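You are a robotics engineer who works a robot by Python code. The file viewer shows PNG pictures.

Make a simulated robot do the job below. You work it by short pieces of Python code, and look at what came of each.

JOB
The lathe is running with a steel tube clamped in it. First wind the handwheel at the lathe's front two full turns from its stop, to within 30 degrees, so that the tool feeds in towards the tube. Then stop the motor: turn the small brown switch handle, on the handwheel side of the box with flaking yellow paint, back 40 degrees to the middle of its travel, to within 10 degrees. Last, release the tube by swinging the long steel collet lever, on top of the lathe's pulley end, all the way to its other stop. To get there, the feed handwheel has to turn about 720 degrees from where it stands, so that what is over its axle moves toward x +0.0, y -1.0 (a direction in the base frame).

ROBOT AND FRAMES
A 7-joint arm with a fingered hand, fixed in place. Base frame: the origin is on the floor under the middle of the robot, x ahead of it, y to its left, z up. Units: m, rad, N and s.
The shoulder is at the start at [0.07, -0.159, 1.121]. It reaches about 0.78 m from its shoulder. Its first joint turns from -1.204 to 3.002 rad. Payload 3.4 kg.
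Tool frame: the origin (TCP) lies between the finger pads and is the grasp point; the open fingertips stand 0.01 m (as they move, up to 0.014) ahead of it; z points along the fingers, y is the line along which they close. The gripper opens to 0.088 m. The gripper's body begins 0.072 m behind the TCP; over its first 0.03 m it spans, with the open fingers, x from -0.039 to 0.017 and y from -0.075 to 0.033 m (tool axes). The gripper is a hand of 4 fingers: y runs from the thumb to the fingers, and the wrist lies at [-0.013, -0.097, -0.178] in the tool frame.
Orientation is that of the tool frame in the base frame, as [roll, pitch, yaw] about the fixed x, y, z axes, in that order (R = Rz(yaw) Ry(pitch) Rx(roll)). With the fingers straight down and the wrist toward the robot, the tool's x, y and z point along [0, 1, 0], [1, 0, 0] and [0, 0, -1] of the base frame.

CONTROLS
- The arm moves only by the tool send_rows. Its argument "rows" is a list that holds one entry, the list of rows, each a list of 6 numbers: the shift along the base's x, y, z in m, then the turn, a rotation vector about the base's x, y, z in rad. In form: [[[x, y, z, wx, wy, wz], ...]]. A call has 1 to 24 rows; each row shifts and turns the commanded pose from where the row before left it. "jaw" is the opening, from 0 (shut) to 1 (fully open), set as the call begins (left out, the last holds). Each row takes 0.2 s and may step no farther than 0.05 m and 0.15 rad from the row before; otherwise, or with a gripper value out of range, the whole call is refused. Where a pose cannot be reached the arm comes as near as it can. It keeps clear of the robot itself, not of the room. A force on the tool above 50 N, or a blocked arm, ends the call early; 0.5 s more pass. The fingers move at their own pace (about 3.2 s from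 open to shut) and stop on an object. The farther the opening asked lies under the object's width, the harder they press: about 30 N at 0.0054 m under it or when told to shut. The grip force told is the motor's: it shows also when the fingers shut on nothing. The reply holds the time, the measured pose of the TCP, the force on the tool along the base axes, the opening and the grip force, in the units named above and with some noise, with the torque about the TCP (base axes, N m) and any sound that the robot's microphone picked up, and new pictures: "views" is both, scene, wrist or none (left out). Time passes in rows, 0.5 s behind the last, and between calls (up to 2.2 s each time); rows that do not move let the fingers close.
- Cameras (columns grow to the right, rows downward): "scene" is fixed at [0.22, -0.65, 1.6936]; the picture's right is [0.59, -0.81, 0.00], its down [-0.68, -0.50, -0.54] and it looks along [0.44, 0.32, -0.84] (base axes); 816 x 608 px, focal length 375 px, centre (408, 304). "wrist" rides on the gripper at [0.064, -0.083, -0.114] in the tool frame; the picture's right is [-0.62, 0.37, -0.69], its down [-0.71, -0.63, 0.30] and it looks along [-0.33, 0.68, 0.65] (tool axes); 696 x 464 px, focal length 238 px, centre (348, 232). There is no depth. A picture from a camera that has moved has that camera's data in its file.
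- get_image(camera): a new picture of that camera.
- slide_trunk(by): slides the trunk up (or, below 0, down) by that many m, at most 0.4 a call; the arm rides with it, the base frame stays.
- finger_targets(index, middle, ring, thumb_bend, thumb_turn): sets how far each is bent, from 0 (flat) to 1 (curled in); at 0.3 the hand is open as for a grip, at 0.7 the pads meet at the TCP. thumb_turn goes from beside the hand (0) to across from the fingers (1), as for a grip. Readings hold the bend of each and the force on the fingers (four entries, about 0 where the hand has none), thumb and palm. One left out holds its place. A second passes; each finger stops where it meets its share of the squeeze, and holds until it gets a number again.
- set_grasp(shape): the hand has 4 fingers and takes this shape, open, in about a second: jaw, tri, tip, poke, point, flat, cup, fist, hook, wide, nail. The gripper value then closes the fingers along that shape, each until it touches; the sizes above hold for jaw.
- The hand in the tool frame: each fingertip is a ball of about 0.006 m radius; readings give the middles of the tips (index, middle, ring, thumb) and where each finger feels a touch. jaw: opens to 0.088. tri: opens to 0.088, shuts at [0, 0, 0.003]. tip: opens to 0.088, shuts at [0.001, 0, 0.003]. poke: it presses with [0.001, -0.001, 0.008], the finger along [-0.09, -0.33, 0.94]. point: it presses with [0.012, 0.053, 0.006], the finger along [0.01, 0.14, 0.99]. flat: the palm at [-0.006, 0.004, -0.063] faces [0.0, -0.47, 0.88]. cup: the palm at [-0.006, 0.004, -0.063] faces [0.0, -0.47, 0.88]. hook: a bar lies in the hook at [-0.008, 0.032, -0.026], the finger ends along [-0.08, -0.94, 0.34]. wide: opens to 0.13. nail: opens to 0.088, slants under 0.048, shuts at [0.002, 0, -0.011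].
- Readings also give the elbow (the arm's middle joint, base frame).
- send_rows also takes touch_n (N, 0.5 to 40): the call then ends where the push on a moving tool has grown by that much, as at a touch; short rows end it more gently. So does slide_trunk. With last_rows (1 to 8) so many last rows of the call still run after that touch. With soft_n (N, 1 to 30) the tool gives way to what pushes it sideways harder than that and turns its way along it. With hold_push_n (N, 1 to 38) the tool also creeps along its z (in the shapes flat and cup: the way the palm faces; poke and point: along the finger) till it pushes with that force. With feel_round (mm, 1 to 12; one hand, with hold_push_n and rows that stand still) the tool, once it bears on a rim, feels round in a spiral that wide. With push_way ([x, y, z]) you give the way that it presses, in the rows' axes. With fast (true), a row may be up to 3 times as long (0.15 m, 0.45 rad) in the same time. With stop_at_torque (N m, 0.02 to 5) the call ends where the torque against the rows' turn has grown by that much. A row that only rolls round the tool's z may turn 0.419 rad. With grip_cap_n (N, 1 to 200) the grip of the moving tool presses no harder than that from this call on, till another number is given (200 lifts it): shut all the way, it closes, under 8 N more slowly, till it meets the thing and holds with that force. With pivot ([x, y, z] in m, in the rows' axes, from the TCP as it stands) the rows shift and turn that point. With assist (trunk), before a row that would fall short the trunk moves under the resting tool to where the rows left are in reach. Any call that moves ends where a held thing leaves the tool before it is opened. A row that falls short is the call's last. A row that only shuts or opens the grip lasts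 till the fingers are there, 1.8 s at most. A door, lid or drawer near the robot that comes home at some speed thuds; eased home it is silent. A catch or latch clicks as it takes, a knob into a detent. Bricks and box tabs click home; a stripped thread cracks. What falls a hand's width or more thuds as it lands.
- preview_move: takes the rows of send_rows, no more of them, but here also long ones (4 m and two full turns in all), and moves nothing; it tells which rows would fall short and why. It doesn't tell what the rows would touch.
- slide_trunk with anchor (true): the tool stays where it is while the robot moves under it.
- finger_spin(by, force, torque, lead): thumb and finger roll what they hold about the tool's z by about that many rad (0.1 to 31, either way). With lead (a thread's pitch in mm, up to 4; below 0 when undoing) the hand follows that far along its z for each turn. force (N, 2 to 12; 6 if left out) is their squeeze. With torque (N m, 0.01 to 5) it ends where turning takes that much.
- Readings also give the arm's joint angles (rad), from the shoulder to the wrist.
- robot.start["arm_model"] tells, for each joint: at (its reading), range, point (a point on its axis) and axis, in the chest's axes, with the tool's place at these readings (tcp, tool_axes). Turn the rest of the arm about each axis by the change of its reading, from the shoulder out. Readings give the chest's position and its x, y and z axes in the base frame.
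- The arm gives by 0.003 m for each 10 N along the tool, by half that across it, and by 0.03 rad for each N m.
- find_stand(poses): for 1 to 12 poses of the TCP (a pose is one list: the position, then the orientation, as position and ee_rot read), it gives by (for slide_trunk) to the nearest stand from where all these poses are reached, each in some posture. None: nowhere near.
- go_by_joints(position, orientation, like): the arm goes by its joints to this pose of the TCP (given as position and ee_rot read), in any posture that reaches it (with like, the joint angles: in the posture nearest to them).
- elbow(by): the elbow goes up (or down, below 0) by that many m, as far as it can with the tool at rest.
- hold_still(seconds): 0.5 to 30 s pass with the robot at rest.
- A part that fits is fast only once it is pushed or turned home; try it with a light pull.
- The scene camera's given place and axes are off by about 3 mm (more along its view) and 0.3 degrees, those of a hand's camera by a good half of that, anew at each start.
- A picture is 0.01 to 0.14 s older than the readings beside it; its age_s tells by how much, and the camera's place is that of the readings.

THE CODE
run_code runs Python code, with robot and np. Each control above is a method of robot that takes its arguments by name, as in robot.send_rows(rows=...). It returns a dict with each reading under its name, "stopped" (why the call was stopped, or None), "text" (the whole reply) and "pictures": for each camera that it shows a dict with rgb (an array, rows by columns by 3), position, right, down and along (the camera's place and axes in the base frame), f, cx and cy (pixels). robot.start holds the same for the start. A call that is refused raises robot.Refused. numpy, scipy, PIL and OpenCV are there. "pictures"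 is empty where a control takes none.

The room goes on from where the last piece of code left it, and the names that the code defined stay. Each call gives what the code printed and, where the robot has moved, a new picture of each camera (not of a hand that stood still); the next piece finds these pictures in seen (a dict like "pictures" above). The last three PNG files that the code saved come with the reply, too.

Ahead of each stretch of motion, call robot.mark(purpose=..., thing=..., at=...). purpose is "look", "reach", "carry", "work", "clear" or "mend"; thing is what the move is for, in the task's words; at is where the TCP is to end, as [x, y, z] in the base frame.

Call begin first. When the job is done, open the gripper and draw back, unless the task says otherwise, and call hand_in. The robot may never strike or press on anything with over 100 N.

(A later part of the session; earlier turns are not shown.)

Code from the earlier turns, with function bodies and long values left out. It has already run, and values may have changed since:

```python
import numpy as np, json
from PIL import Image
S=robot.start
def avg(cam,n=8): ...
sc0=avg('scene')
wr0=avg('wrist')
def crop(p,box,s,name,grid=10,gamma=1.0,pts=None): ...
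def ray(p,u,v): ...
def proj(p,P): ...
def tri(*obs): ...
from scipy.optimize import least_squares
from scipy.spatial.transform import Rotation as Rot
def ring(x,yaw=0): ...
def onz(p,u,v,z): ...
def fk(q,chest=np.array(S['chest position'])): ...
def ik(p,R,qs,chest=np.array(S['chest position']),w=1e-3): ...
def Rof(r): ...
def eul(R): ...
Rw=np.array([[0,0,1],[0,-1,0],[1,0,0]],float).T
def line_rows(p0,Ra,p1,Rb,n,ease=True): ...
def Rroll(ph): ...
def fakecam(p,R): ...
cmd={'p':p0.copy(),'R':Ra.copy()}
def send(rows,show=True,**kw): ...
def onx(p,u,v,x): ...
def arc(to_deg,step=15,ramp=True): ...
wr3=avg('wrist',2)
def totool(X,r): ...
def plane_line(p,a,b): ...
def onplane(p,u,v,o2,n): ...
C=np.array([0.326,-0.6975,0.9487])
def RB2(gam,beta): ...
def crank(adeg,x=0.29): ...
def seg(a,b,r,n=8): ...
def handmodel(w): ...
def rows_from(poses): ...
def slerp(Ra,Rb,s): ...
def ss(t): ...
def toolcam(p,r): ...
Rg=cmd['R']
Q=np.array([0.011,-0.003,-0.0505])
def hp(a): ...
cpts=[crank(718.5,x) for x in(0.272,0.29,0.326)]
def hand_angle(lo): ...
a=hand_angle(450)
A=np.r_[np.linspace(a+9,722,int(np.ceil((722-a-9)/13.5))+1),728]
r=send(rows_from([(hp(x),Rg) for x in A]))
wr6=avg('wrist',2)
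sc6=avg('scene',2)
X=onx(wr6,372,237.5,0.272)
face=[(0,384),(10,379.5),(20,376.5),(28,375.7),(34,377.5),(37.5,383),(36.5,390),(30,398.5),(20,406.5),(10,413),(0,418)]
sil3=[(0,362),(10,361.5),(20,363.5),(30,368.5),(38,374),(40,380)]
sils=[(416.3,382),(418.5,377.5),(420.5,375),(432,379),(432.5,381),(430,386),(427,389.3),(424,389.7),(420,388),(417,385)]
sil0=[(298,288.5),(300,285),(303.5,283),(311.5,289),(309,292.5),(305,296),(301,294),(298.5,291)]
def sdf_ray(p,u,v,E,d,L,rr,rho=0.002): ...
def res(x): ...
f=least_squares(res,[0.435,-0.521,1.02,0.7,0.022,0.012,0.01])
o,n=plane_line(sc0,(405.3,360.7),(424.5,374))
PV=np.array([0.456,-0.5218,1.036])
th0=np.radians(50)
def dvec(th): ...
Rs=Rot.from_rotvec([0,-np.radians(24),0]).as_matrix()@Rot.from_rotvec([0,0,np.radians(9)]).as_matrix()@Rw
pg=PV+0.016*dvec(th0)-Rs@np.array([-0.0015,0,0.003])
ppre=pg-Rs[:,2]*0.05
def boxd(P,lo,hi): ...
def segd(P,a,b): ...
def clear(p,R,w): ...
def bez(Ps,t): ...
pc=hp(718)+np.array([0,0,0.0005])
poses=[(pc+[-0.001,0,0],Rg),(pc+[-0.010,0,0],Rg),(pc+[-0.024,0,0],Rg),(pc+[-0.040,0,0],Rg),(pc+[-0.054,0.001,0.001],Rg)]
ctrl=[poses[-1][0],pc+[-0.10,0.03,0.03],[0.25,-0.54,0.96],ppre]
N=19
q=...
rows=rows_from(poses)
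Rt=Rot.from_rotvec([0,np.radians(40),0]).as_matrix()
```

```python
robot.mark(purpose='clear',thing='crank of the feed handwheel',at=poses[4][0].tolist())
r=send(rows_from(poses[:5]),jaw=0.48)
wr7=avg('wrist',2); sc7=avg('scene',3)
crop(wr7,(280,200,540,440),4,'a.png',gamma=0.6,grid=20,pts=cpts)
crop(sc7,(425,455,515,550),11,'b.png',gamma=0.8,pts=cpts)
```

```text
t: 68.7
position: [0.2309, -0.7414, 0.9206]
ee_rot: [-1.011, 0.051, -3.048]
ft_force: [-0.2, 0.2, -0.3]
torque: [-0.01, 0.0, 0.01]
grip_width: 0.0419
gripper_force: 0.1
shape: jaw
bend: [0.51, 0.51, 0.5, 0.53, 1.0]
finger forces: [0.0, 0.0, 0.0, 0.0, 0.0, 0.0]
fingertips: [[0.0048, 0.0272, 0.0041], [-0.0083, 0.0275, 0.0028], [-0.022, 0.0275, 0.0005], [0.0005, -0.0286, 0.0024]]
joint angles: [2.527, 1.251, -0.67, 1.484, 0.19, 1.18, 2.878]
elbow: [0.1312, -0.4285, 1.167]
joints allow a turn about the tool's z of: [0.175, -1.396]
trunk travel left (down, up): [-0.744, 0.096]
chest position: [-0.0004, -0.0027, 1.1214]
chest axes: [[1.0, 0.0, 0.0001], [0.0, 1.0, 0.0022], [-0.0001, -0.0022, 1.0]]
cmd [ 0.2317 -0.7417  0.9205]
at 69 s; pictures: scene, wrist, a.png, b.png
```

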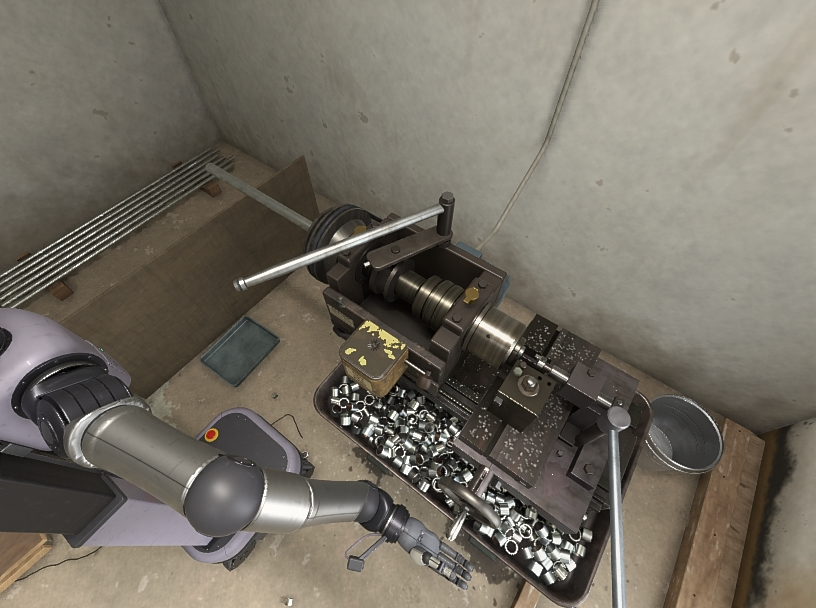

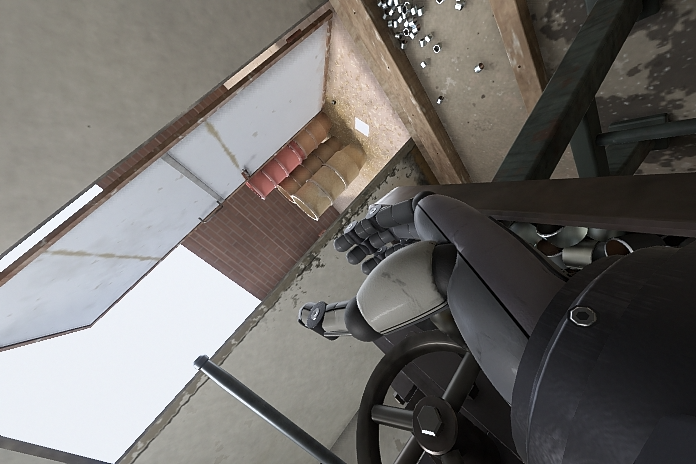

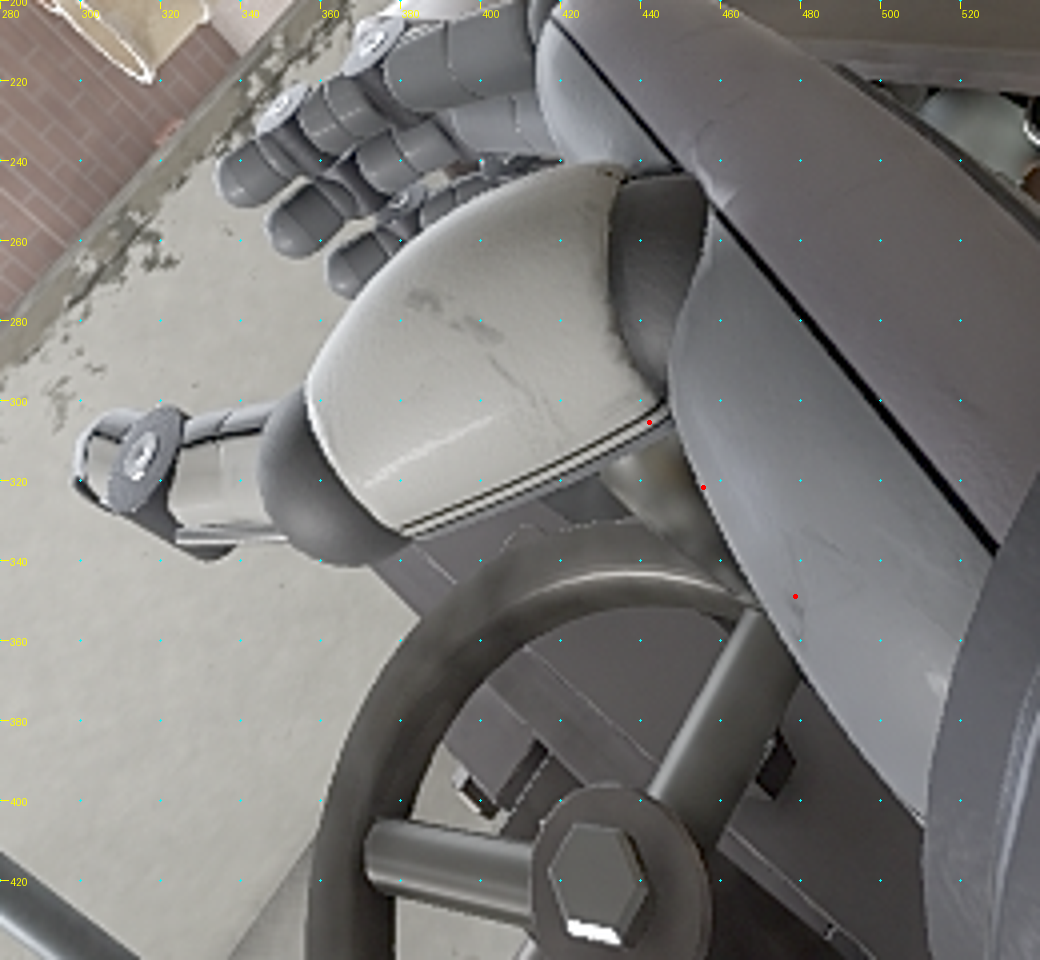

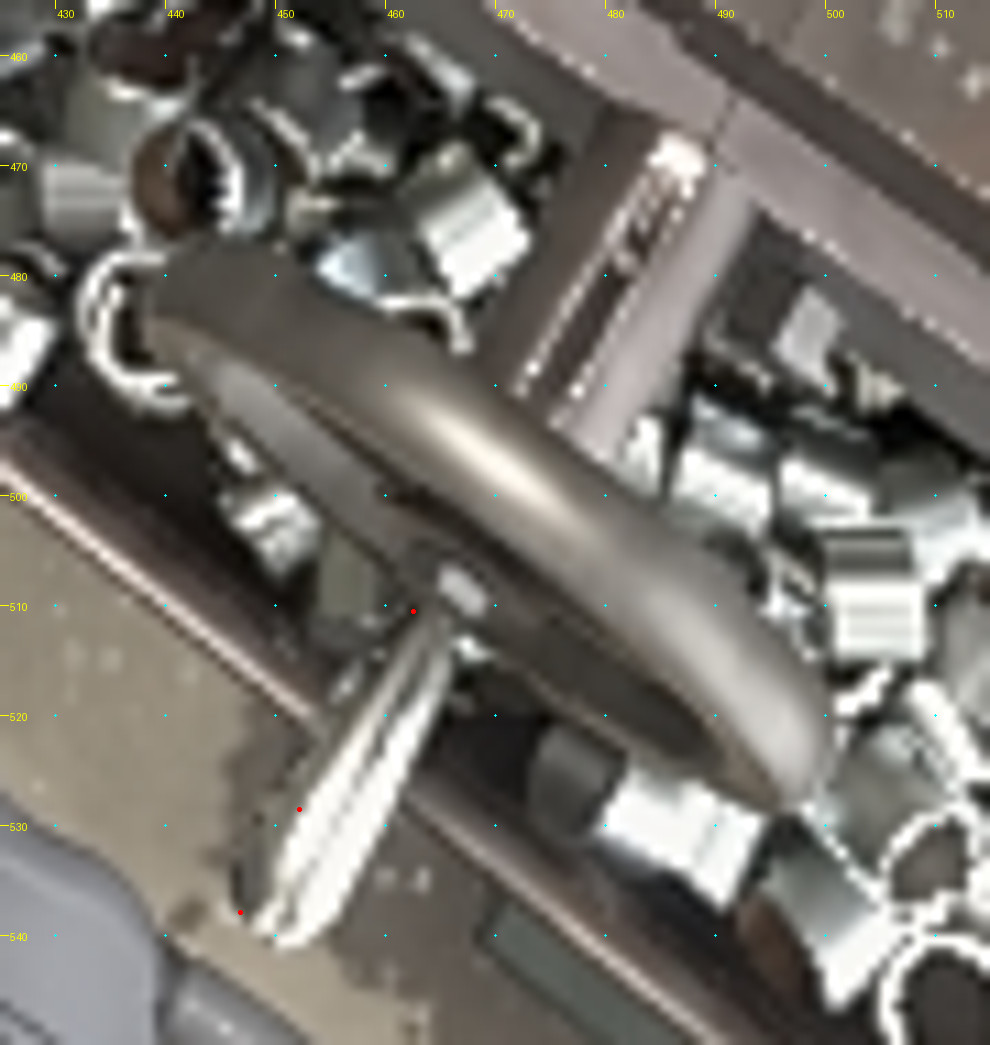

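```python
Rs=Rot.from_rotvec([0,-np.radians(24),0]).as_matrix()@Rot.from_rotvec([0,0,np.radians(7)]).as_matrix()@Rw
pg=PV+0.016*dvec(th0)-Rs@np.array([-0.0015,0,0.003]);ppre=pg-Rs[:,2]*0.045
ctrl=[cmd['p'],cmd['p']+[-0.03,0.03,0.025],[0.265,-0.55,0.96],ppre]
N=18;poses=[]
for i in range(1,N+1):
    t=i/N;s=0.55*t+0.45*ss(t)
    poses.append((bez(ctrl,s),slerp(Rg,Rs,0.7*t+0.3*ss(t))))
q=np.array(r['joint angles']);mins={};q6=[]
for p,R in poses:
    q,e=ik(p,R,q,w=3e-3);q6.append(q[5])
    for k,v in clear(p,R,0.043).items(): mins[k]=min(mins.get(k,9),v)
print(mins,max(q6))
for a in(0,20,40):
    Rt=Rot.from_rotvec([0,np.radians(a),0]).as_matrix();q,e=ik(PV+Rt@(pg-PV),Rt@Rs,q,w=3e-3);print(a,q.round(2),fk(q)[2][3])
assert min(mins.values())>0.012
robot.mark(purpose='reach',thing='small brown switch handle',at=pg.tolist())
r=send(rows_from(poses));r8=r
wr8=avg('wrist',4); sc8=avg('scene',3)
E=np.array([0.4365,-0.5218,1.0215]);u_=np.array([np.cos(th0),0,-np.sin(th0)])
spts=[E+0.0114*(np.cos(a)*u_+np.sin(a)*np.array([0,1,0])) for a in np.linspace(0,6.28,17)]+[PV,PV+[0,0.02,0],PV+[0,0.04,0]]
crop(wr8,(210,210,370,360),7,'a.png',gamma=0.55,grid=10,pts=spts)
crop(sc8,(360,340,460,440),10,'b.png',gamma=0.7,pts=spts)
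```

```text
{'wheel': 0.022, 'crank': 0.018, 'box': 0.018, 'head': 0.051, 'tray': 0.071, 'lever': 0.279} 1.9736432251904394
0 [ 2.15  0.69 -0.59  1.81 -0.21  1.78  2.02] [ 0.2553 -0.3497  1.214 ]
20 [ 2.27  0.47 -0.84  1.99 -0.3   1.52  2.05] [ 0.2658 -0.3044  1.2619]
40 [ 2.33  0.24 -1.02  2.06 -0.49  1.18  2.13] [ 0.2722 -0.2502  1.2944]
t: 73.3
position: [0.4014, -0.5287, 1.0088]
ee_rot: [0.113, -1.153, -3.134]
ft_force: [0.2, 0.1, -0.6]
torque: [0.01, 0.03, 0.01]
grip_width: 0.0419
gripper_force: 0.1
shape: jaw
bend: [0.51, 0.51, 0.5, 0.53, 1.0]
finger forces: [0.0, 0.0, 0.1, 0.0, 0.1, 0.0]
fingertips: [[0.0048, 0.0272, 0.0041], [-0.0083, 0.0275, 0.0028], [-0.022, 0.0275, 0.0005], [0.0005, -0.0286, 0.0024]]
joint angles: [2.126, 0.757, -0.639, 1.85, -0.269, 1.88, 2.051]
elbow: [0.2438, -0.3622, 1.2026]
joints allow a turn about the tool's z of: [1.047, -4.887]
trunk travel left (down, up): [-0.744, 0.096]
chest position: [0.0016, -0.0018, 1.1207]
chest axes: [[1.0, 0.0, -0.0004], [0.0, 1.0, 0.0017], [0.0004, -0.0017, 1.0]]
cmd [ 0.3996 -0.5276  1.0077]
at 74 s; pictures: scene, wrist, a.png, b.png
```

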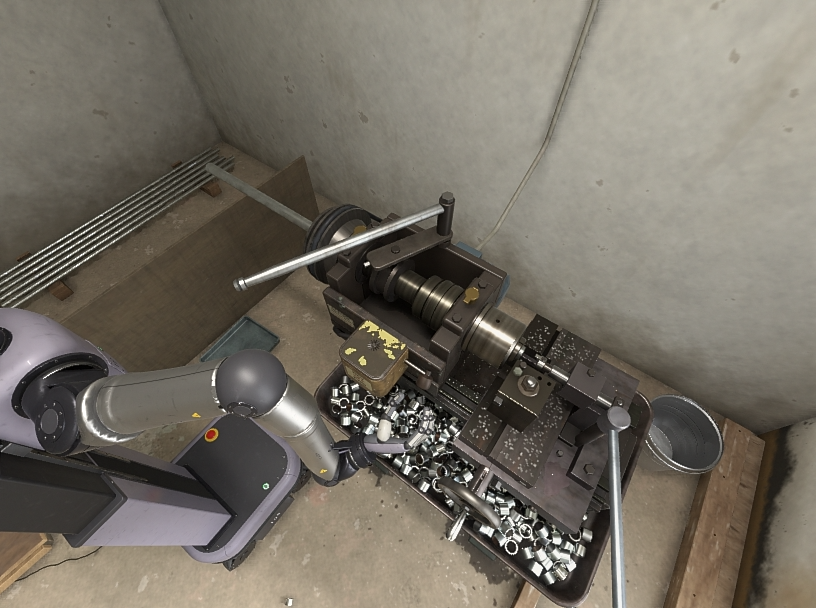

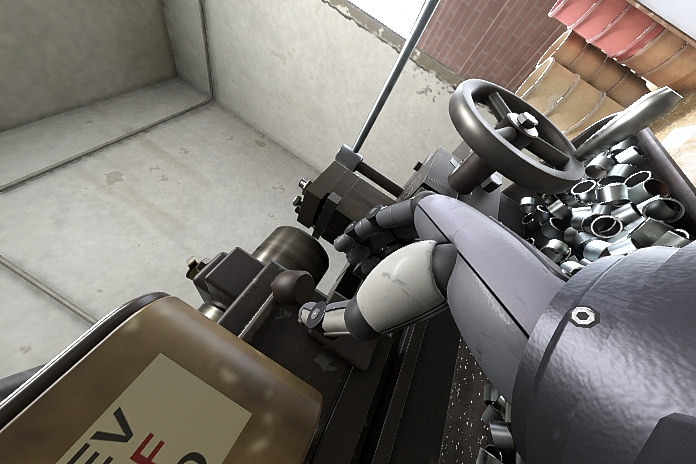

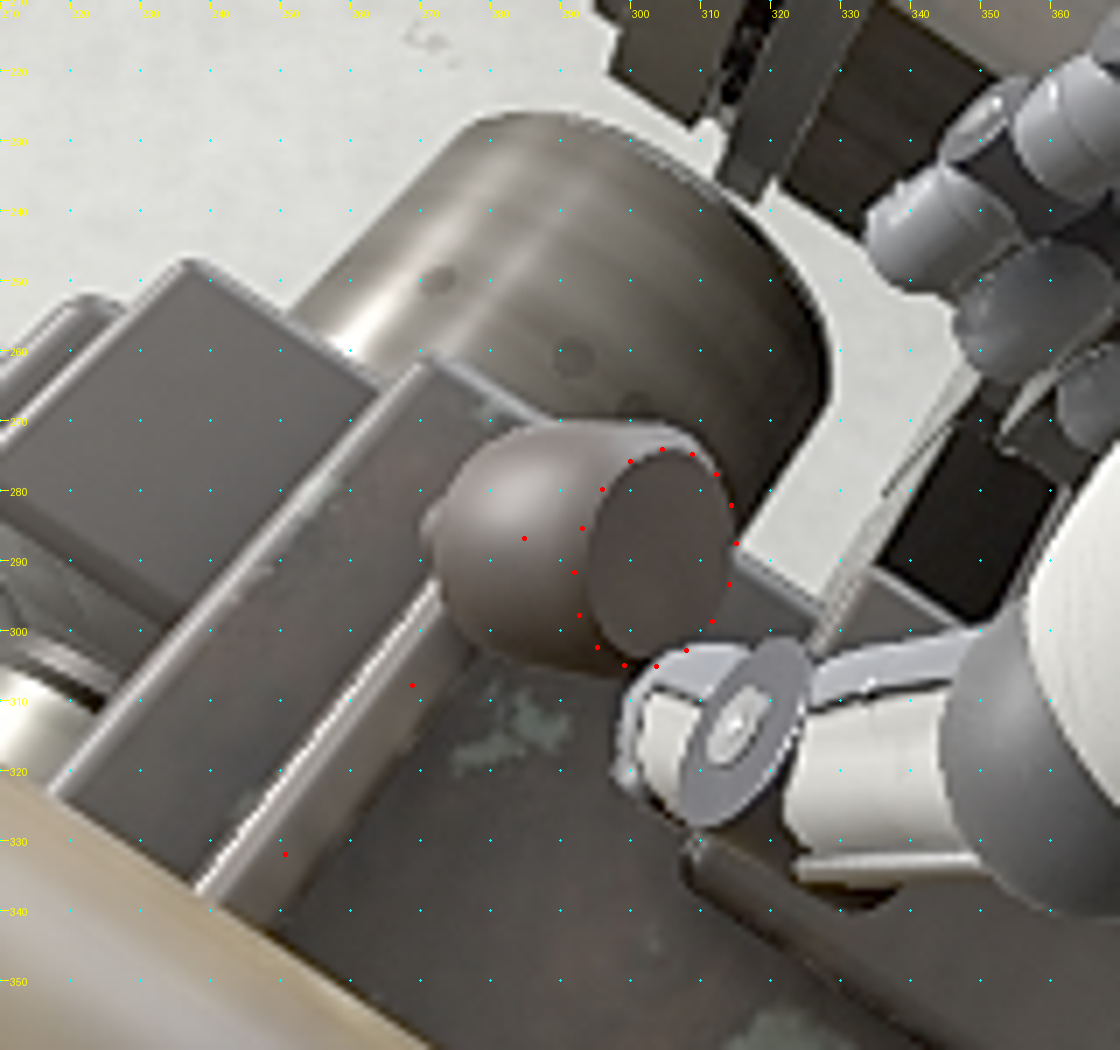

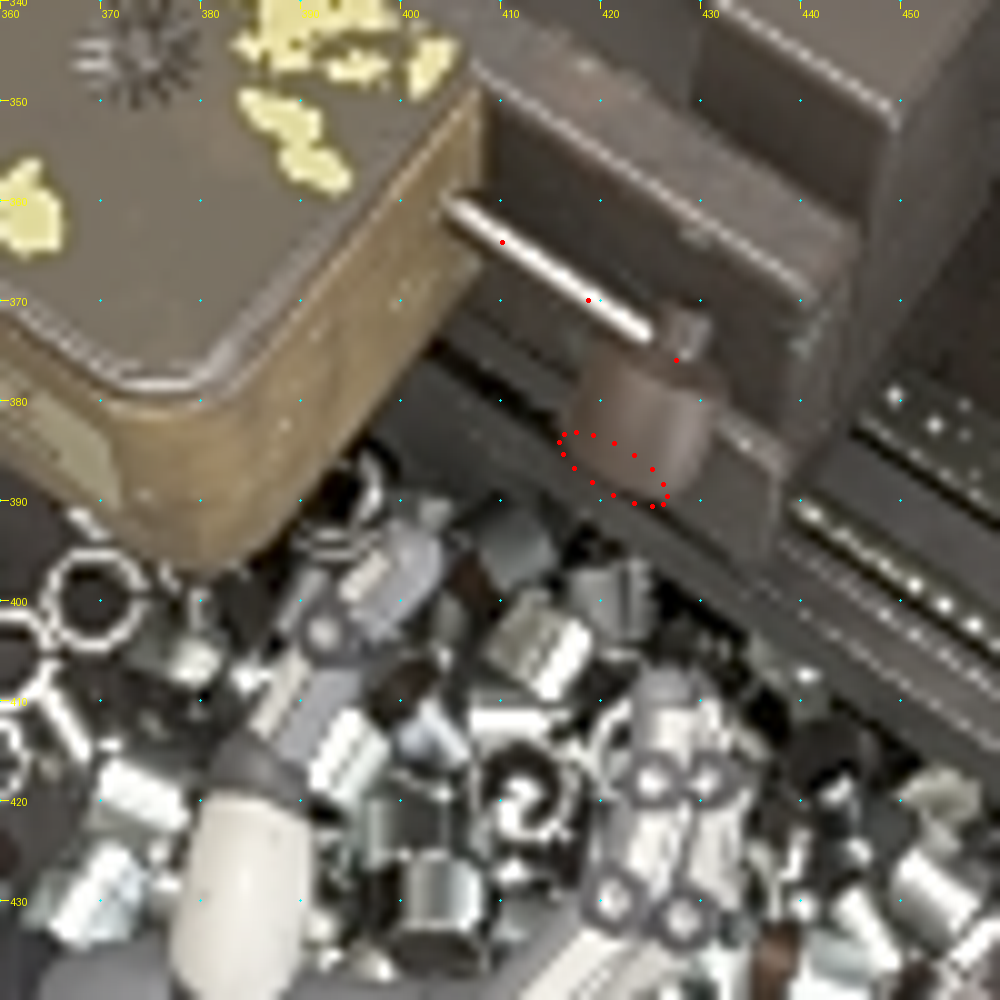

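```python
def cv(box,s,pts): return [(box[0]+x/s,box[1]+y/s) for x,y in pts]
face8=cv((210,210),7,[(670,451),(640,462),(610,495),(592,540),(586,585),(596,628),(620,654),(645,659),(700,625),(725,580),(733,535),(722,488),(700,460)])
sil8=cv((210,210),7,[(560,420),(610,421),(660,425),(500,438),(460,475),(436,530),(438,590),(470,640),(520,662),(600,675),(695,443)])
def res(x):
    E=x[:3];d=dvec(x[3]);o=[]
    for p,fc in((wr3,face),(wr8,face8)):
        EE=E+(x[7:10] if p is wr3 else 0)
        for u,v in fc: o.append(3*(np.linalg.norm(onplane(p,u,v,EE,d)-EE)-x[6]))
    for p,c,w,off in((wr3,sil3,.5,(0,0)),(wr8,sil8,1,(0,0)),(sc0,sils,.5,(-.2,.7)),(wr0,sil0,.3,(.3,-.6))):
        EE=E+(x[7:10] if p is wr3 else 0)
        for u,v in c:o.append(w*sdf_ray(p,u+off[0],v+off[1],EE,d,x[4],x[5],0.004))
    return np.r_[o,0.5*x[7:10]]*1000
f=least_squares(res,[0.4365,-0.5218,1.0215,0.86,0.022,0.012,0.011,0,0,0]);print(f.x,np.degrees(f.x[3]),f.fun.round(1));FS=f.x.copy()
o,n=plane_line(sc0,(405.3,360.7),(424.5,374))
s1=onplane(wr8,*cv((210,210),7,[(233,910)])[0],o,n);s2=onplane(wr8,*cv((210,210),7,[(447,622)])[0],o,n);print('shaft',s1,s2)
print('radius', np.linalg.norm(onx(wr8,*cv((210,210),7,[(193,888)])[0],0.456)-onx(wr8,*cv((210,210),7,[(272,932)])[0],0.456))/2)
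print(np.degrees(np.arctan2(s2[0]-f.x[0],s2[2]-f.x[2])))
crop(wr8,(0,280,400,464),3,'a.png',gamma=0.6,grid=0)
```

```text
[ 0.4362 -0.5221  1.0214  0.8442  0.0232  0.0132  0.0109 -0.0045 -0.0005
 -0.0002] 48.368951936728195 [ 1.7  1.2  1.1  0.9  0.  -0.6  0.5  0.5 -0.   1.1  2.6  0.4 -0.  -1.1
 -2.  -1.2 -0.4 -0.  -0.3 -1.5 -1.2 -0.7 -0.9 -0.1 -0.6 -0.7 -0.5 -0.2
 -0.1 -0.1 -0.8 -0.1  0.3 -0.7 -0.1  0.5  0.8  1.   1.   0.1 -0.  -0.2
 -0.1 -0.6 -0.6 -0.2 -0.1 -0.4 -0.   0.  -0.1  0.1  0.5 -0.2 -0.1 -0.2
  0.1  0.2  0.3 -2.2 -0.3 -0.1]
shaft [ 0.4558 -0.4752  1.0368] [ 0.4554 -0.5091  1.0372]
radius 0.004463205815451194
50.47742766191841
at 74 s; pictures: a.png
```

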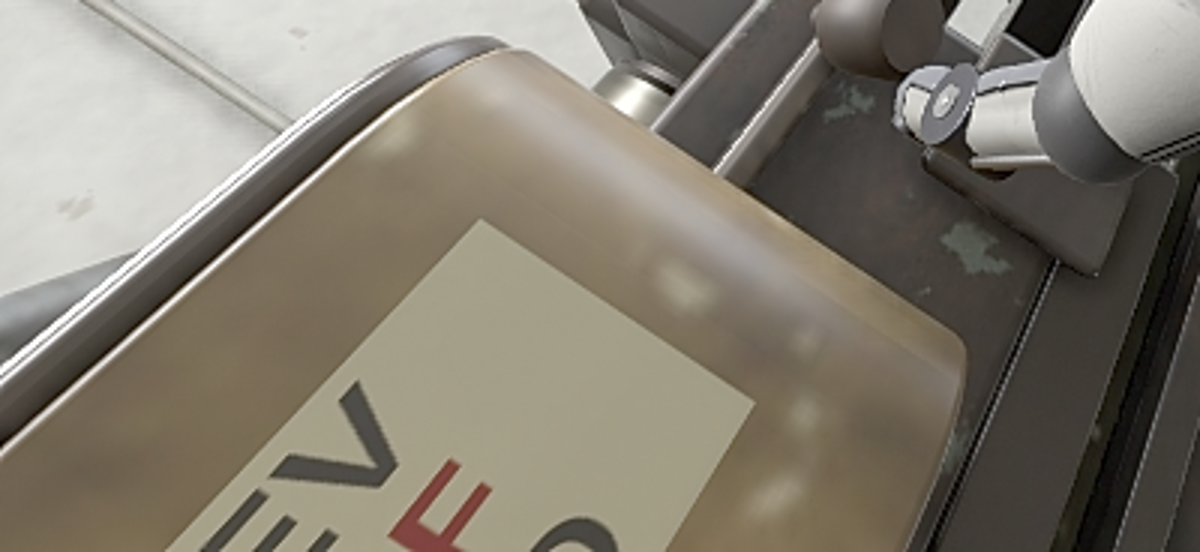

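```python
PV=np.array([0.4556,-0.522,1.0372])
pg=PV+0.0162*dvec(th0)-Rs@np.array([-0.001,0,0.0025])
d=pg-np.array(r8['position']);print(pg,d)
robot.mark(purpose='reach',thing='small brown switch handle',at=pg.tolist())
r=send(line_rows(cmd['p'],cmd['R'],cmd['p']+d,cmd['R'],5),show=False)
print(r['position'],r['ft_force'],r['stopped'],r['finger forces'],r['elbow'])
wr9a=robot.get_image(camera='wrist')['pictures']['wrist']
if r['stopped'] is None and np.linalg.norm(r['ft_force'])<3:
    r=send([[0]*6]*5,jaw=0.0,grip_cap_n=22)
r9=r
wr9=avg('wrist',3); sc9=avg('scene',2)
def swpts(th):
    u_=np.array([np.cos(th),0,-np.sin(th)]);E=PV+0.025*dvec(th)
    return [E+0.0107*(np.cos(a)*u_+np.sin(a)*np.array([0,1,0])) for a in np.linspace(0,6.28,17)]+[PV+[0,0.02,0],PV+[0,0.04,0]]
crop(wr9,(260,210,420,350),7,'a.png',gamma=0.55,grid=10,pts=swpts(th0))
crop(sc9,(360,340,460,440),10,'b.png',gamma=0.7,pts=swpts(th0))
```

```text
[ 0.4405 -0.5223  1.0267] [0.0391 0.0064 0.0179]
[0.4391, -0.5207, 1.0272] [-0.5, -0.2, -0.2] None [0.1, 0.1, 0.1, 0.0, 0.1, 0.0] [0.2589, -0.3448, 1.2181]
t: 78.9
position: [0.4386, -0.5212, 1.0273]
ee_rot: [0.115, -1.152, -3.135]
ft_force: [-0.7, -1.4, 1.5]
mean force: [0.04, -0.6, 0.3]
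torque: [0.05, 0.01, -0.02]
grip_width: 0.0187
gripper_force: 19.1
shape: jaw
bend: [0.61, 0.6, 0.66, 0.61, 1.0]
finger forces: [11.8, 6.3, 0.0, 0.0, 15.4, 0.0]
fingertips: [[0.0049, 0.016, 0.0039], [-0.0087, 0.0174, 0.0034], [-0.0235, 0.0107, -0.0002], [-0.0003, -0.0158, 0.0017]]
touch: [[0.0043, 0.0134, 0.0043], [-0.0083, 0.0145, 0.0027], -, [-0.0003, -0.012, 0.0015]]
joint angles: [2.159, 0.681, -0.602, 1.829, -0.209, 1.785, 2.028]
elbow: [0.2554, -0.3468, 1.2158]
joints allow a turn about the tool's z of: [1.047, -5.411]
trunk travel left (down, up): [-0.744, 0.096]
chest position: [0.0014, -0.002, 1.1212]
chest axes: [[1.0, 0.0, -0.0002], [0.0, 1.0, 0.0019], [0.0002, -0.0019, 1.0]]
cmd [ 0.4387 -0.5213  1.0256]
at 79 s; pictures: scene, wrist, a.png, b.png
```

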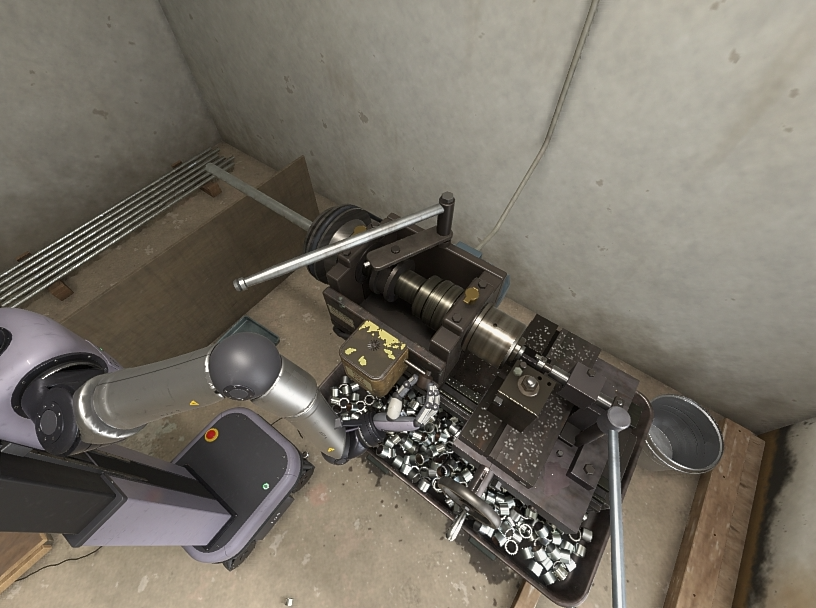

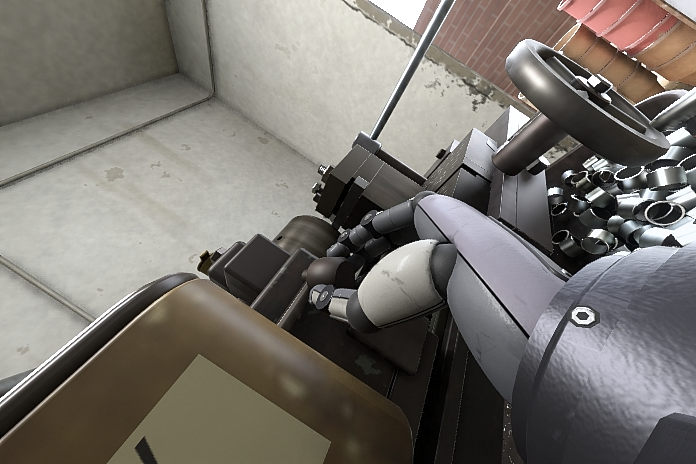

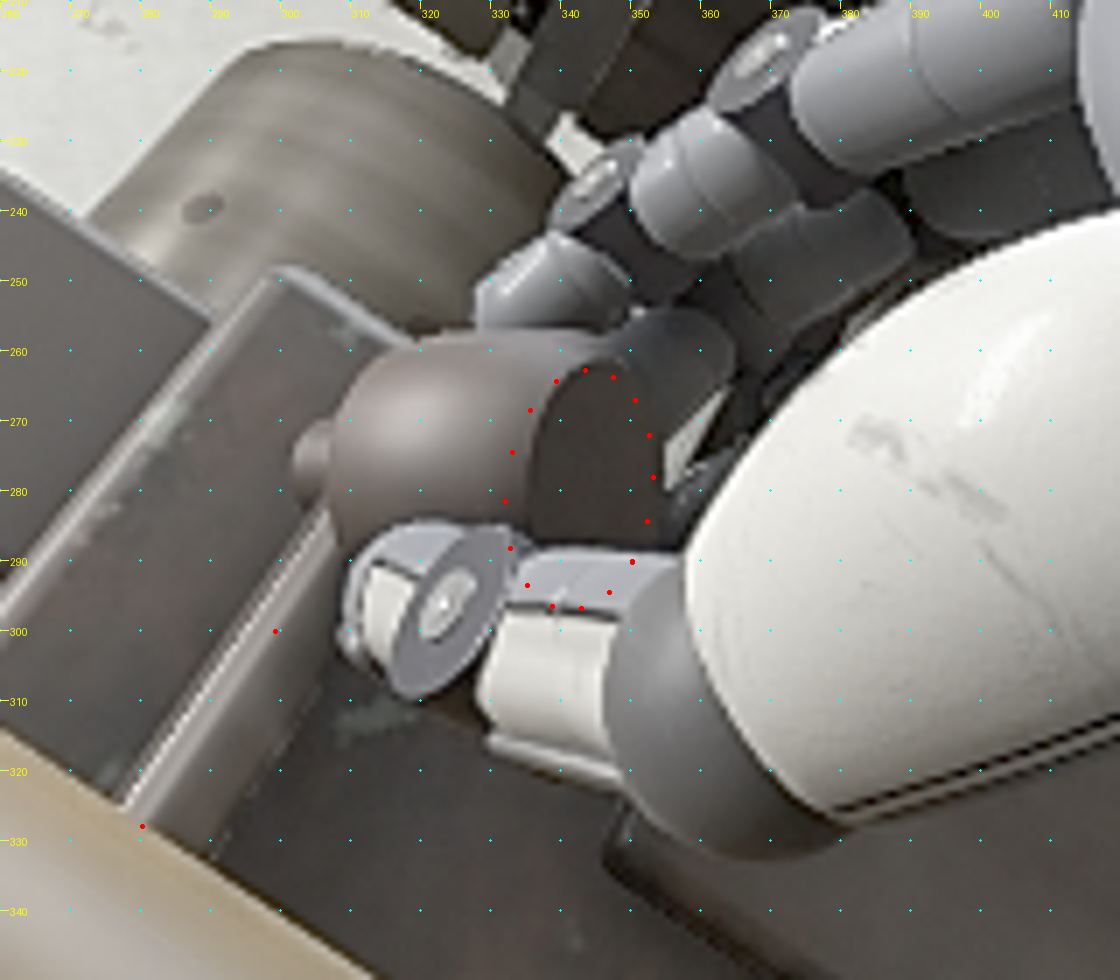

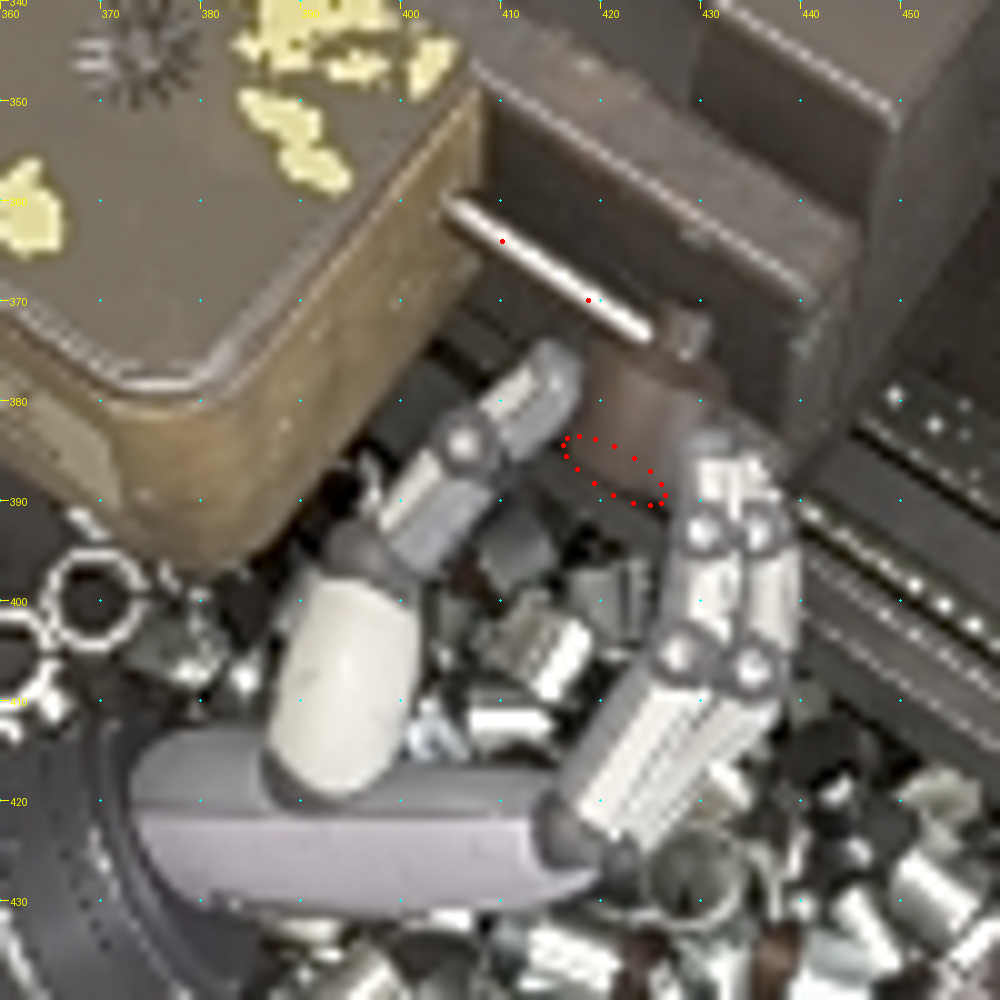

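```python
LA=np.array([0.335,-0.218,1.203]);LB=np.array([0.70,-0.388,1.203])
def armclear(q,chest=np.array(S['chest position']),la=LA):
    _,_,P=fk(q,chest);t=np.linspace(0,1,30)[:,None]
    pts=np.r_[P[2]+(P[3]-P[2])*t,P[3]+(P[4]-P[3])*t,P[4]+(P[5]-P[4])*t]
    return segd(pts,la,LB).min()-0.011-0.045
q=np.array(r9['joint angles'])
for a in range(0,45,5):
    Rt=Rot.from_rotvec([0,np.radians(a),0]).as_matrix();p=PV+Rt@(cmd['p']-PV);q,e=ik(p,Rt@Rs,q,w=3e-3)
    alt=[]
    for dq in(-0.3,0.3):
        qq=q.copy();qq[0]+=dq;qq[4]-=dq;qq,_=ik(p,Rt@Rs,qq,w=3e-3);alt.append((fk(qq)[2][3].round(3),round(armclear(qq),3)))
    print(a,q.round(2),fk(q)[2][3],round(armclear(q),3),alt)
```

```text
0 [ 2.15  0.69 -0.59  1.82 -0.21  1.79  2.03] [ 0.2558 -0.3493  1.214 ] 0.092 [(array([ 0.284, -0.322,  1.203]), np.float64(0.057)), (array([ 0.223, -0.375,  1.218]), np.float64(0.126))]
5 [ 2.19  0.63 -0.66  1.87 -0.23  1.73  2.03] [ 0.2581 -0.3398  1.2273] 0.085 [(array([ 0.288, -0.312,  1.214]), np.float64(0.048)), (array([ 0.224, -0.366,  1.233]), np.float64(0.122))]
10 [ 2.22  0.58 -0.73  1.92 -0.25  1.67  2.03] [ 0.2605 -0.3291  1.2399] 0.079 [(array([ 0.291, -0.301,  1.224]), np.float64(0.039)), (array([ 0.226, -0.356,  1.248]), np.float64(0.117))]
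15 [ 2.25  0.52 -0.79  1.96 -0.27  1.6   2.04] [ 0.2629 -0.3172  1.2517] 0.073 [(array([ 0.293, -0.289,  1.233]), np.float64(0.031)), (array([ 0.228, -0.344,  1.263]), np.float64(0.112))]
20 [ 2.28  0.47 -0.84  2.   -0.3   1.52  2.05] [ 0.2652 -0.3045  1.2627] 0.067 [(array([ 0.296, -0.277,  1.241]), np.float64(0.024)), (array([ 0.231, -0.331,  1.276]), np.float64(0.107))]
25 [ 2.3   0.41 -0.89  2.03 -0.34  1.44  2.06] [ 0.2672 -0.291   1.2726] 0.063 [(array([ 0.297, -0.265,  1.249]), np.float64(0.019)), (array([ 0.234, -0.317,  1.287]), np.float64(0.102))]
30 [ 2.31  0.35 -0.94  2.05 -0.38  1.36  2.08] [ 0.269  -0.2772  1.2814] 0.06 [(array([ 0.298, -0.252,  1.257]), np.float64(0.017)), (array([ 0.237, -0.301,  1.298]), np.float64(0.098))]
35 [ 2.33  0.29 -0.98  2.06 -0.43  1.27  2.1 ] [ 0.2703 -0.2634  1.2891] 0.057 [(array([ 0.298, -0.241,  1.264]), np.float64(0.016)), (array([ 0.241, -0.285,  1.306]), np.float64(0.092))]
40 [ 2.34  0.24 -1.02  2.07 -0.49  1.19  2.13] [ 0.2712 -0.2498  1.2958] 0.054 [(array([ 0.298, -0.229,  1.27 ]), np.float64(0.016)), (array([ 0.244, -0.269,  1.313]), np.float64(0.086))]
at 79 s; pictures: none, as the robot has not moved
```

```python
PVc=PV+(cmd['p']-np.array(r9['position']));ps0=cmd['p'].copy();Rs0=cmd['R'].copy()
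def sp(a):
    Rt=Rot.from_rotvec([0,np.radians(a),0]).as_matrix();return PVc+Rt@(ps0-PVc),Rt@Rs0
poses=[sp(a) for a in(2.5,6.5,11,15.5,20,24.5,29,33.5,37.5,40)]
robot.mark(purpose='work',thing='small brown switch handle, back 40 degrees to the middle',at=poses[-1][0].tolist())
r=send(rows_from(poses));r10=r
wr10=avg('wrist',3); sc10=avg('scene',3)
crop(wr10,(260,210,420,350),7,'a.png',gamma=0.55,grid=10,pts=swpts(np.pi/2))
crop(sc10,(360,340,460,440),10,'b.png',gamma=0.7,pts=swpts(np.pi/2))
```

```text
t: 82.3
position: [0.4332, -0.5246, 1.0421]
ee_rot: [-3.04, -1.287, 0.011]
ft_force: [-2.3, -5.5, 0.8]
torque: [-0.08, -0.03, -0.07]
grip_width: 0.0114
gripper_force: 22.2
shape: jaw
bend: [0.7, 0.63, 0.7, 0.68, 1.0]
finger forces: [0.0, 4.8, 0.0, 0.1, 0.1, 0.0]
fingertips: [[0.0052, 0.0082, 0.0015], [-0.0087, 0.013, 0.0023], [-0.023, 0.007, -0.0013], [0.0018, 0.002, -0.0033]]
touch: [-, [-0.0121, 0.0119, 0.008], -, -]
joint angles: [2.356, 0.236, -1.03, 2.072, -0.499, 1.173, 2.124]
elbow: [0.2689, -0.2465, 1.2997]
joints allow a turn about the tool's z of: [0.698, -1.222]
trunk travel left (down, up): [-0.744, 0.096]
chest position: [-0.0007, -0.0032, 1.1205]
chest axes: [[1.0, 0.0, 0.0002], [0.0, 1.0, 0.0028], [-0.0002, -0.0028, 1.0]]
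cmd [ 0.4363 -0.5213  1.0388]
at 83 s; pictures: scene, wrist, a.png, b.png
```

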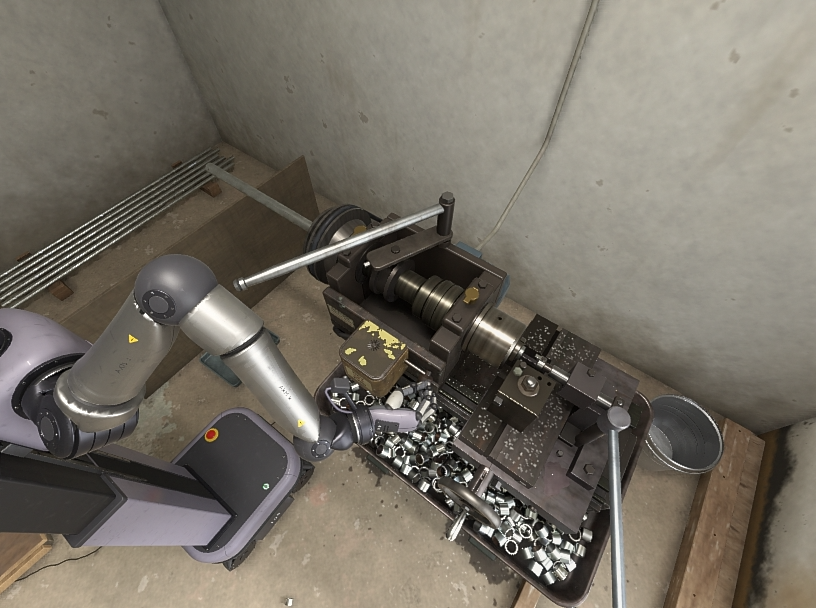

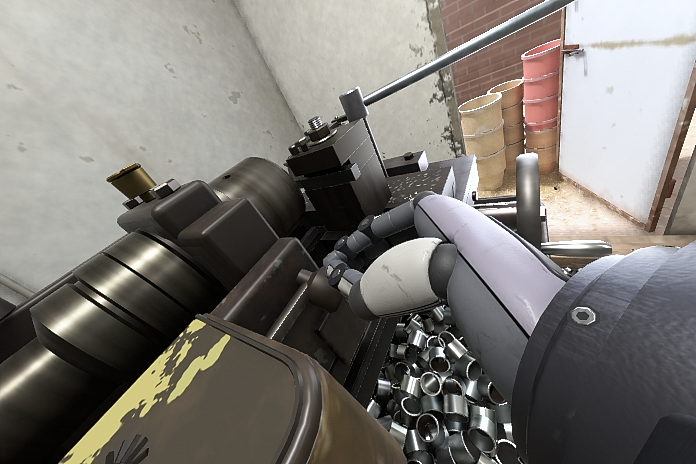

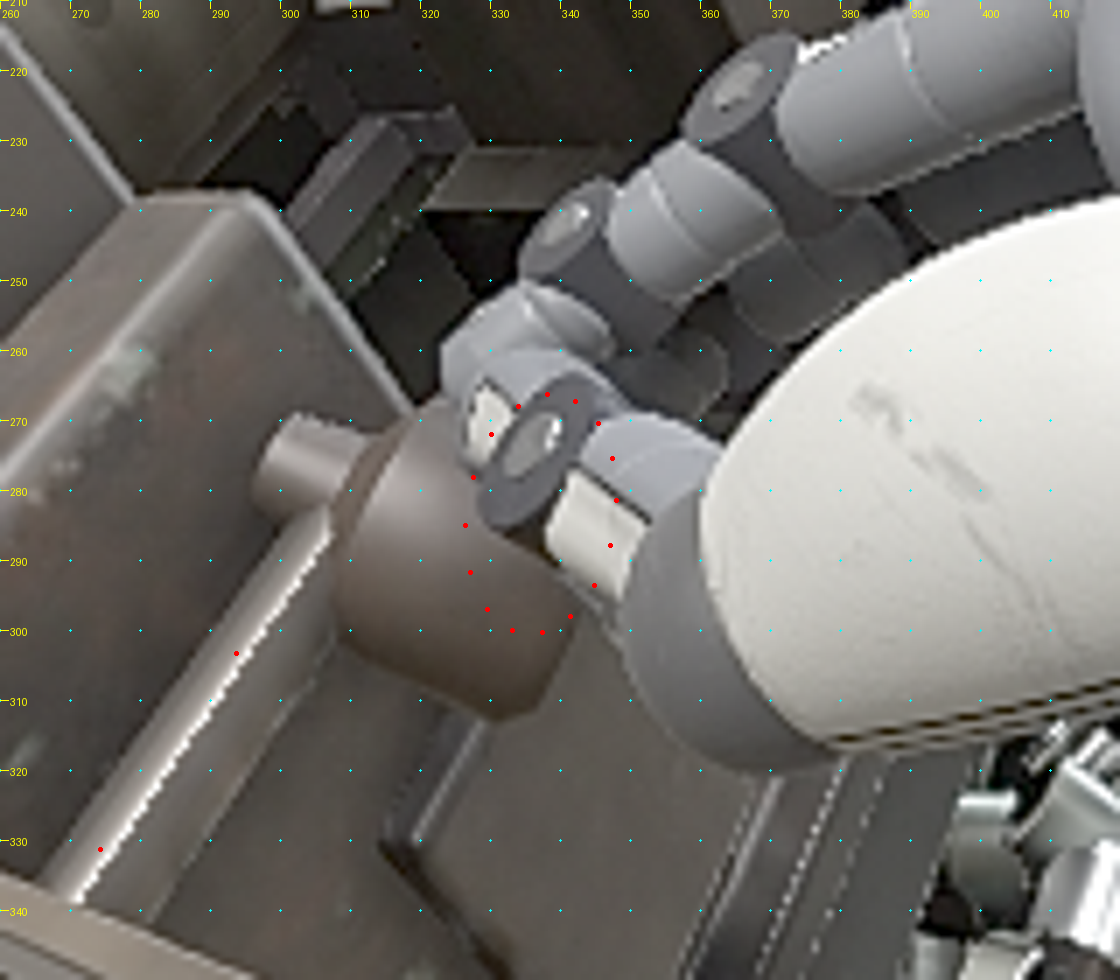

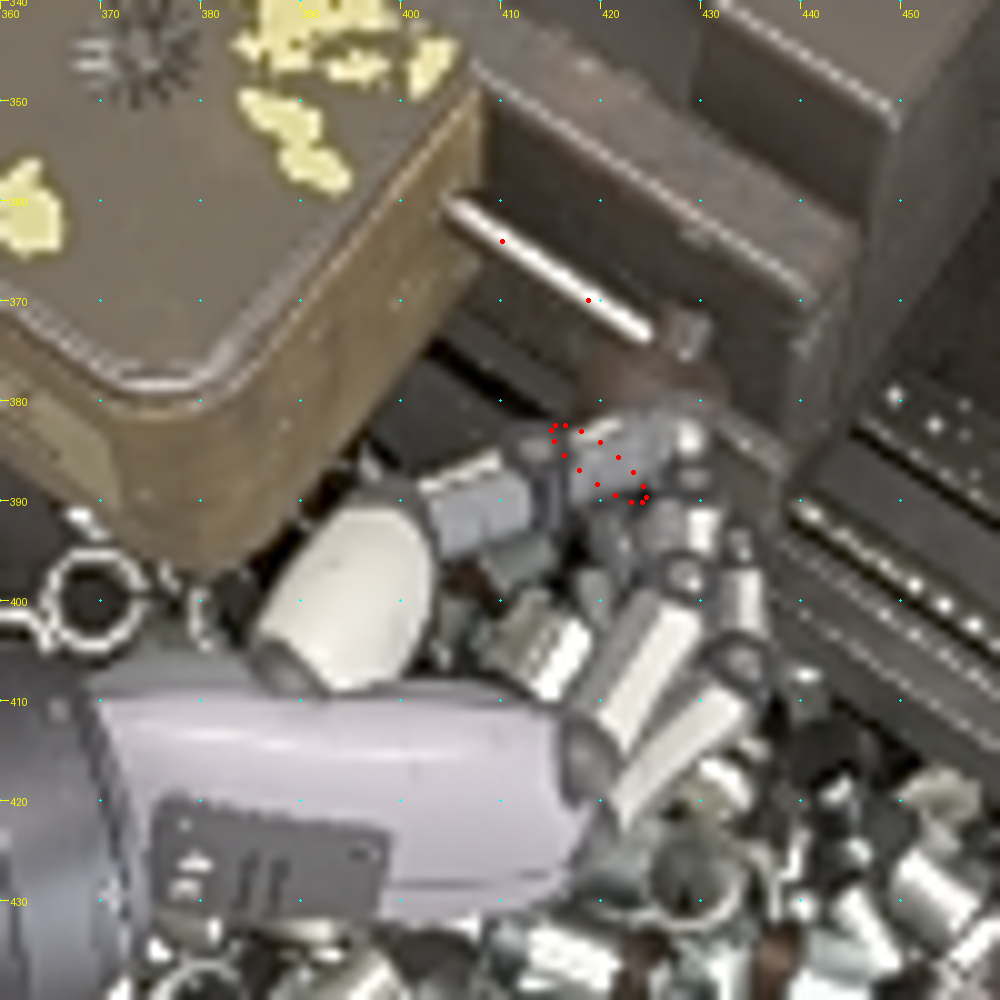

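```python
print(wr10['position'])
def knob(th,pv=PV,ls=((0.025,0.0107),(0.023,0.0127),(0.005,0.0127),(-0.011,0.0045))):
    u_=np.array([np.cos(th),0,-np.sin(th)])
    return [pv+l*dvec(th)+rr*(np.cos(a)*u_+np.sin(a)*np.array([0,1,0])) for l,rr in ls for a in np.linspace(0,6.28,25)]
crop(wr10,(280,255,360,330),14,'a.png',gamma=0.55,grid=5)
a=np.abs(sc10['rgb']-sc8['rgb'])
def side(ps,box,s,name,gamma=0.6):
    ims=[Image.fromarray((255*(np.clip(p['rgb'],0,255)/255)**gamma).astype(np.uint8)).crop(box).resize(((box[2]-box[0])*s,(box[3]-box[1])*s),Image.BICUBIC) for p in ps]
    o=Image.new('RGB',(sum(i.width for i in ims),ims[0].height))
    for k,i in enumerate(ims):o.paste(i,(k*i.width,0))
    o.save(name)
side([sc8,sc9,sc10],(410,362,440,395),15,'b.png')
ws=[robot.get_image(camera='wrist')['pictures']['wrist'] for _ in range(4)]
side(ws,(200,150,310,250),3,'c.png')
```

```text
[ 0.3327 -0.4544  1.1369]
at 86 s; pictures: a.png, b.png, c.png
```

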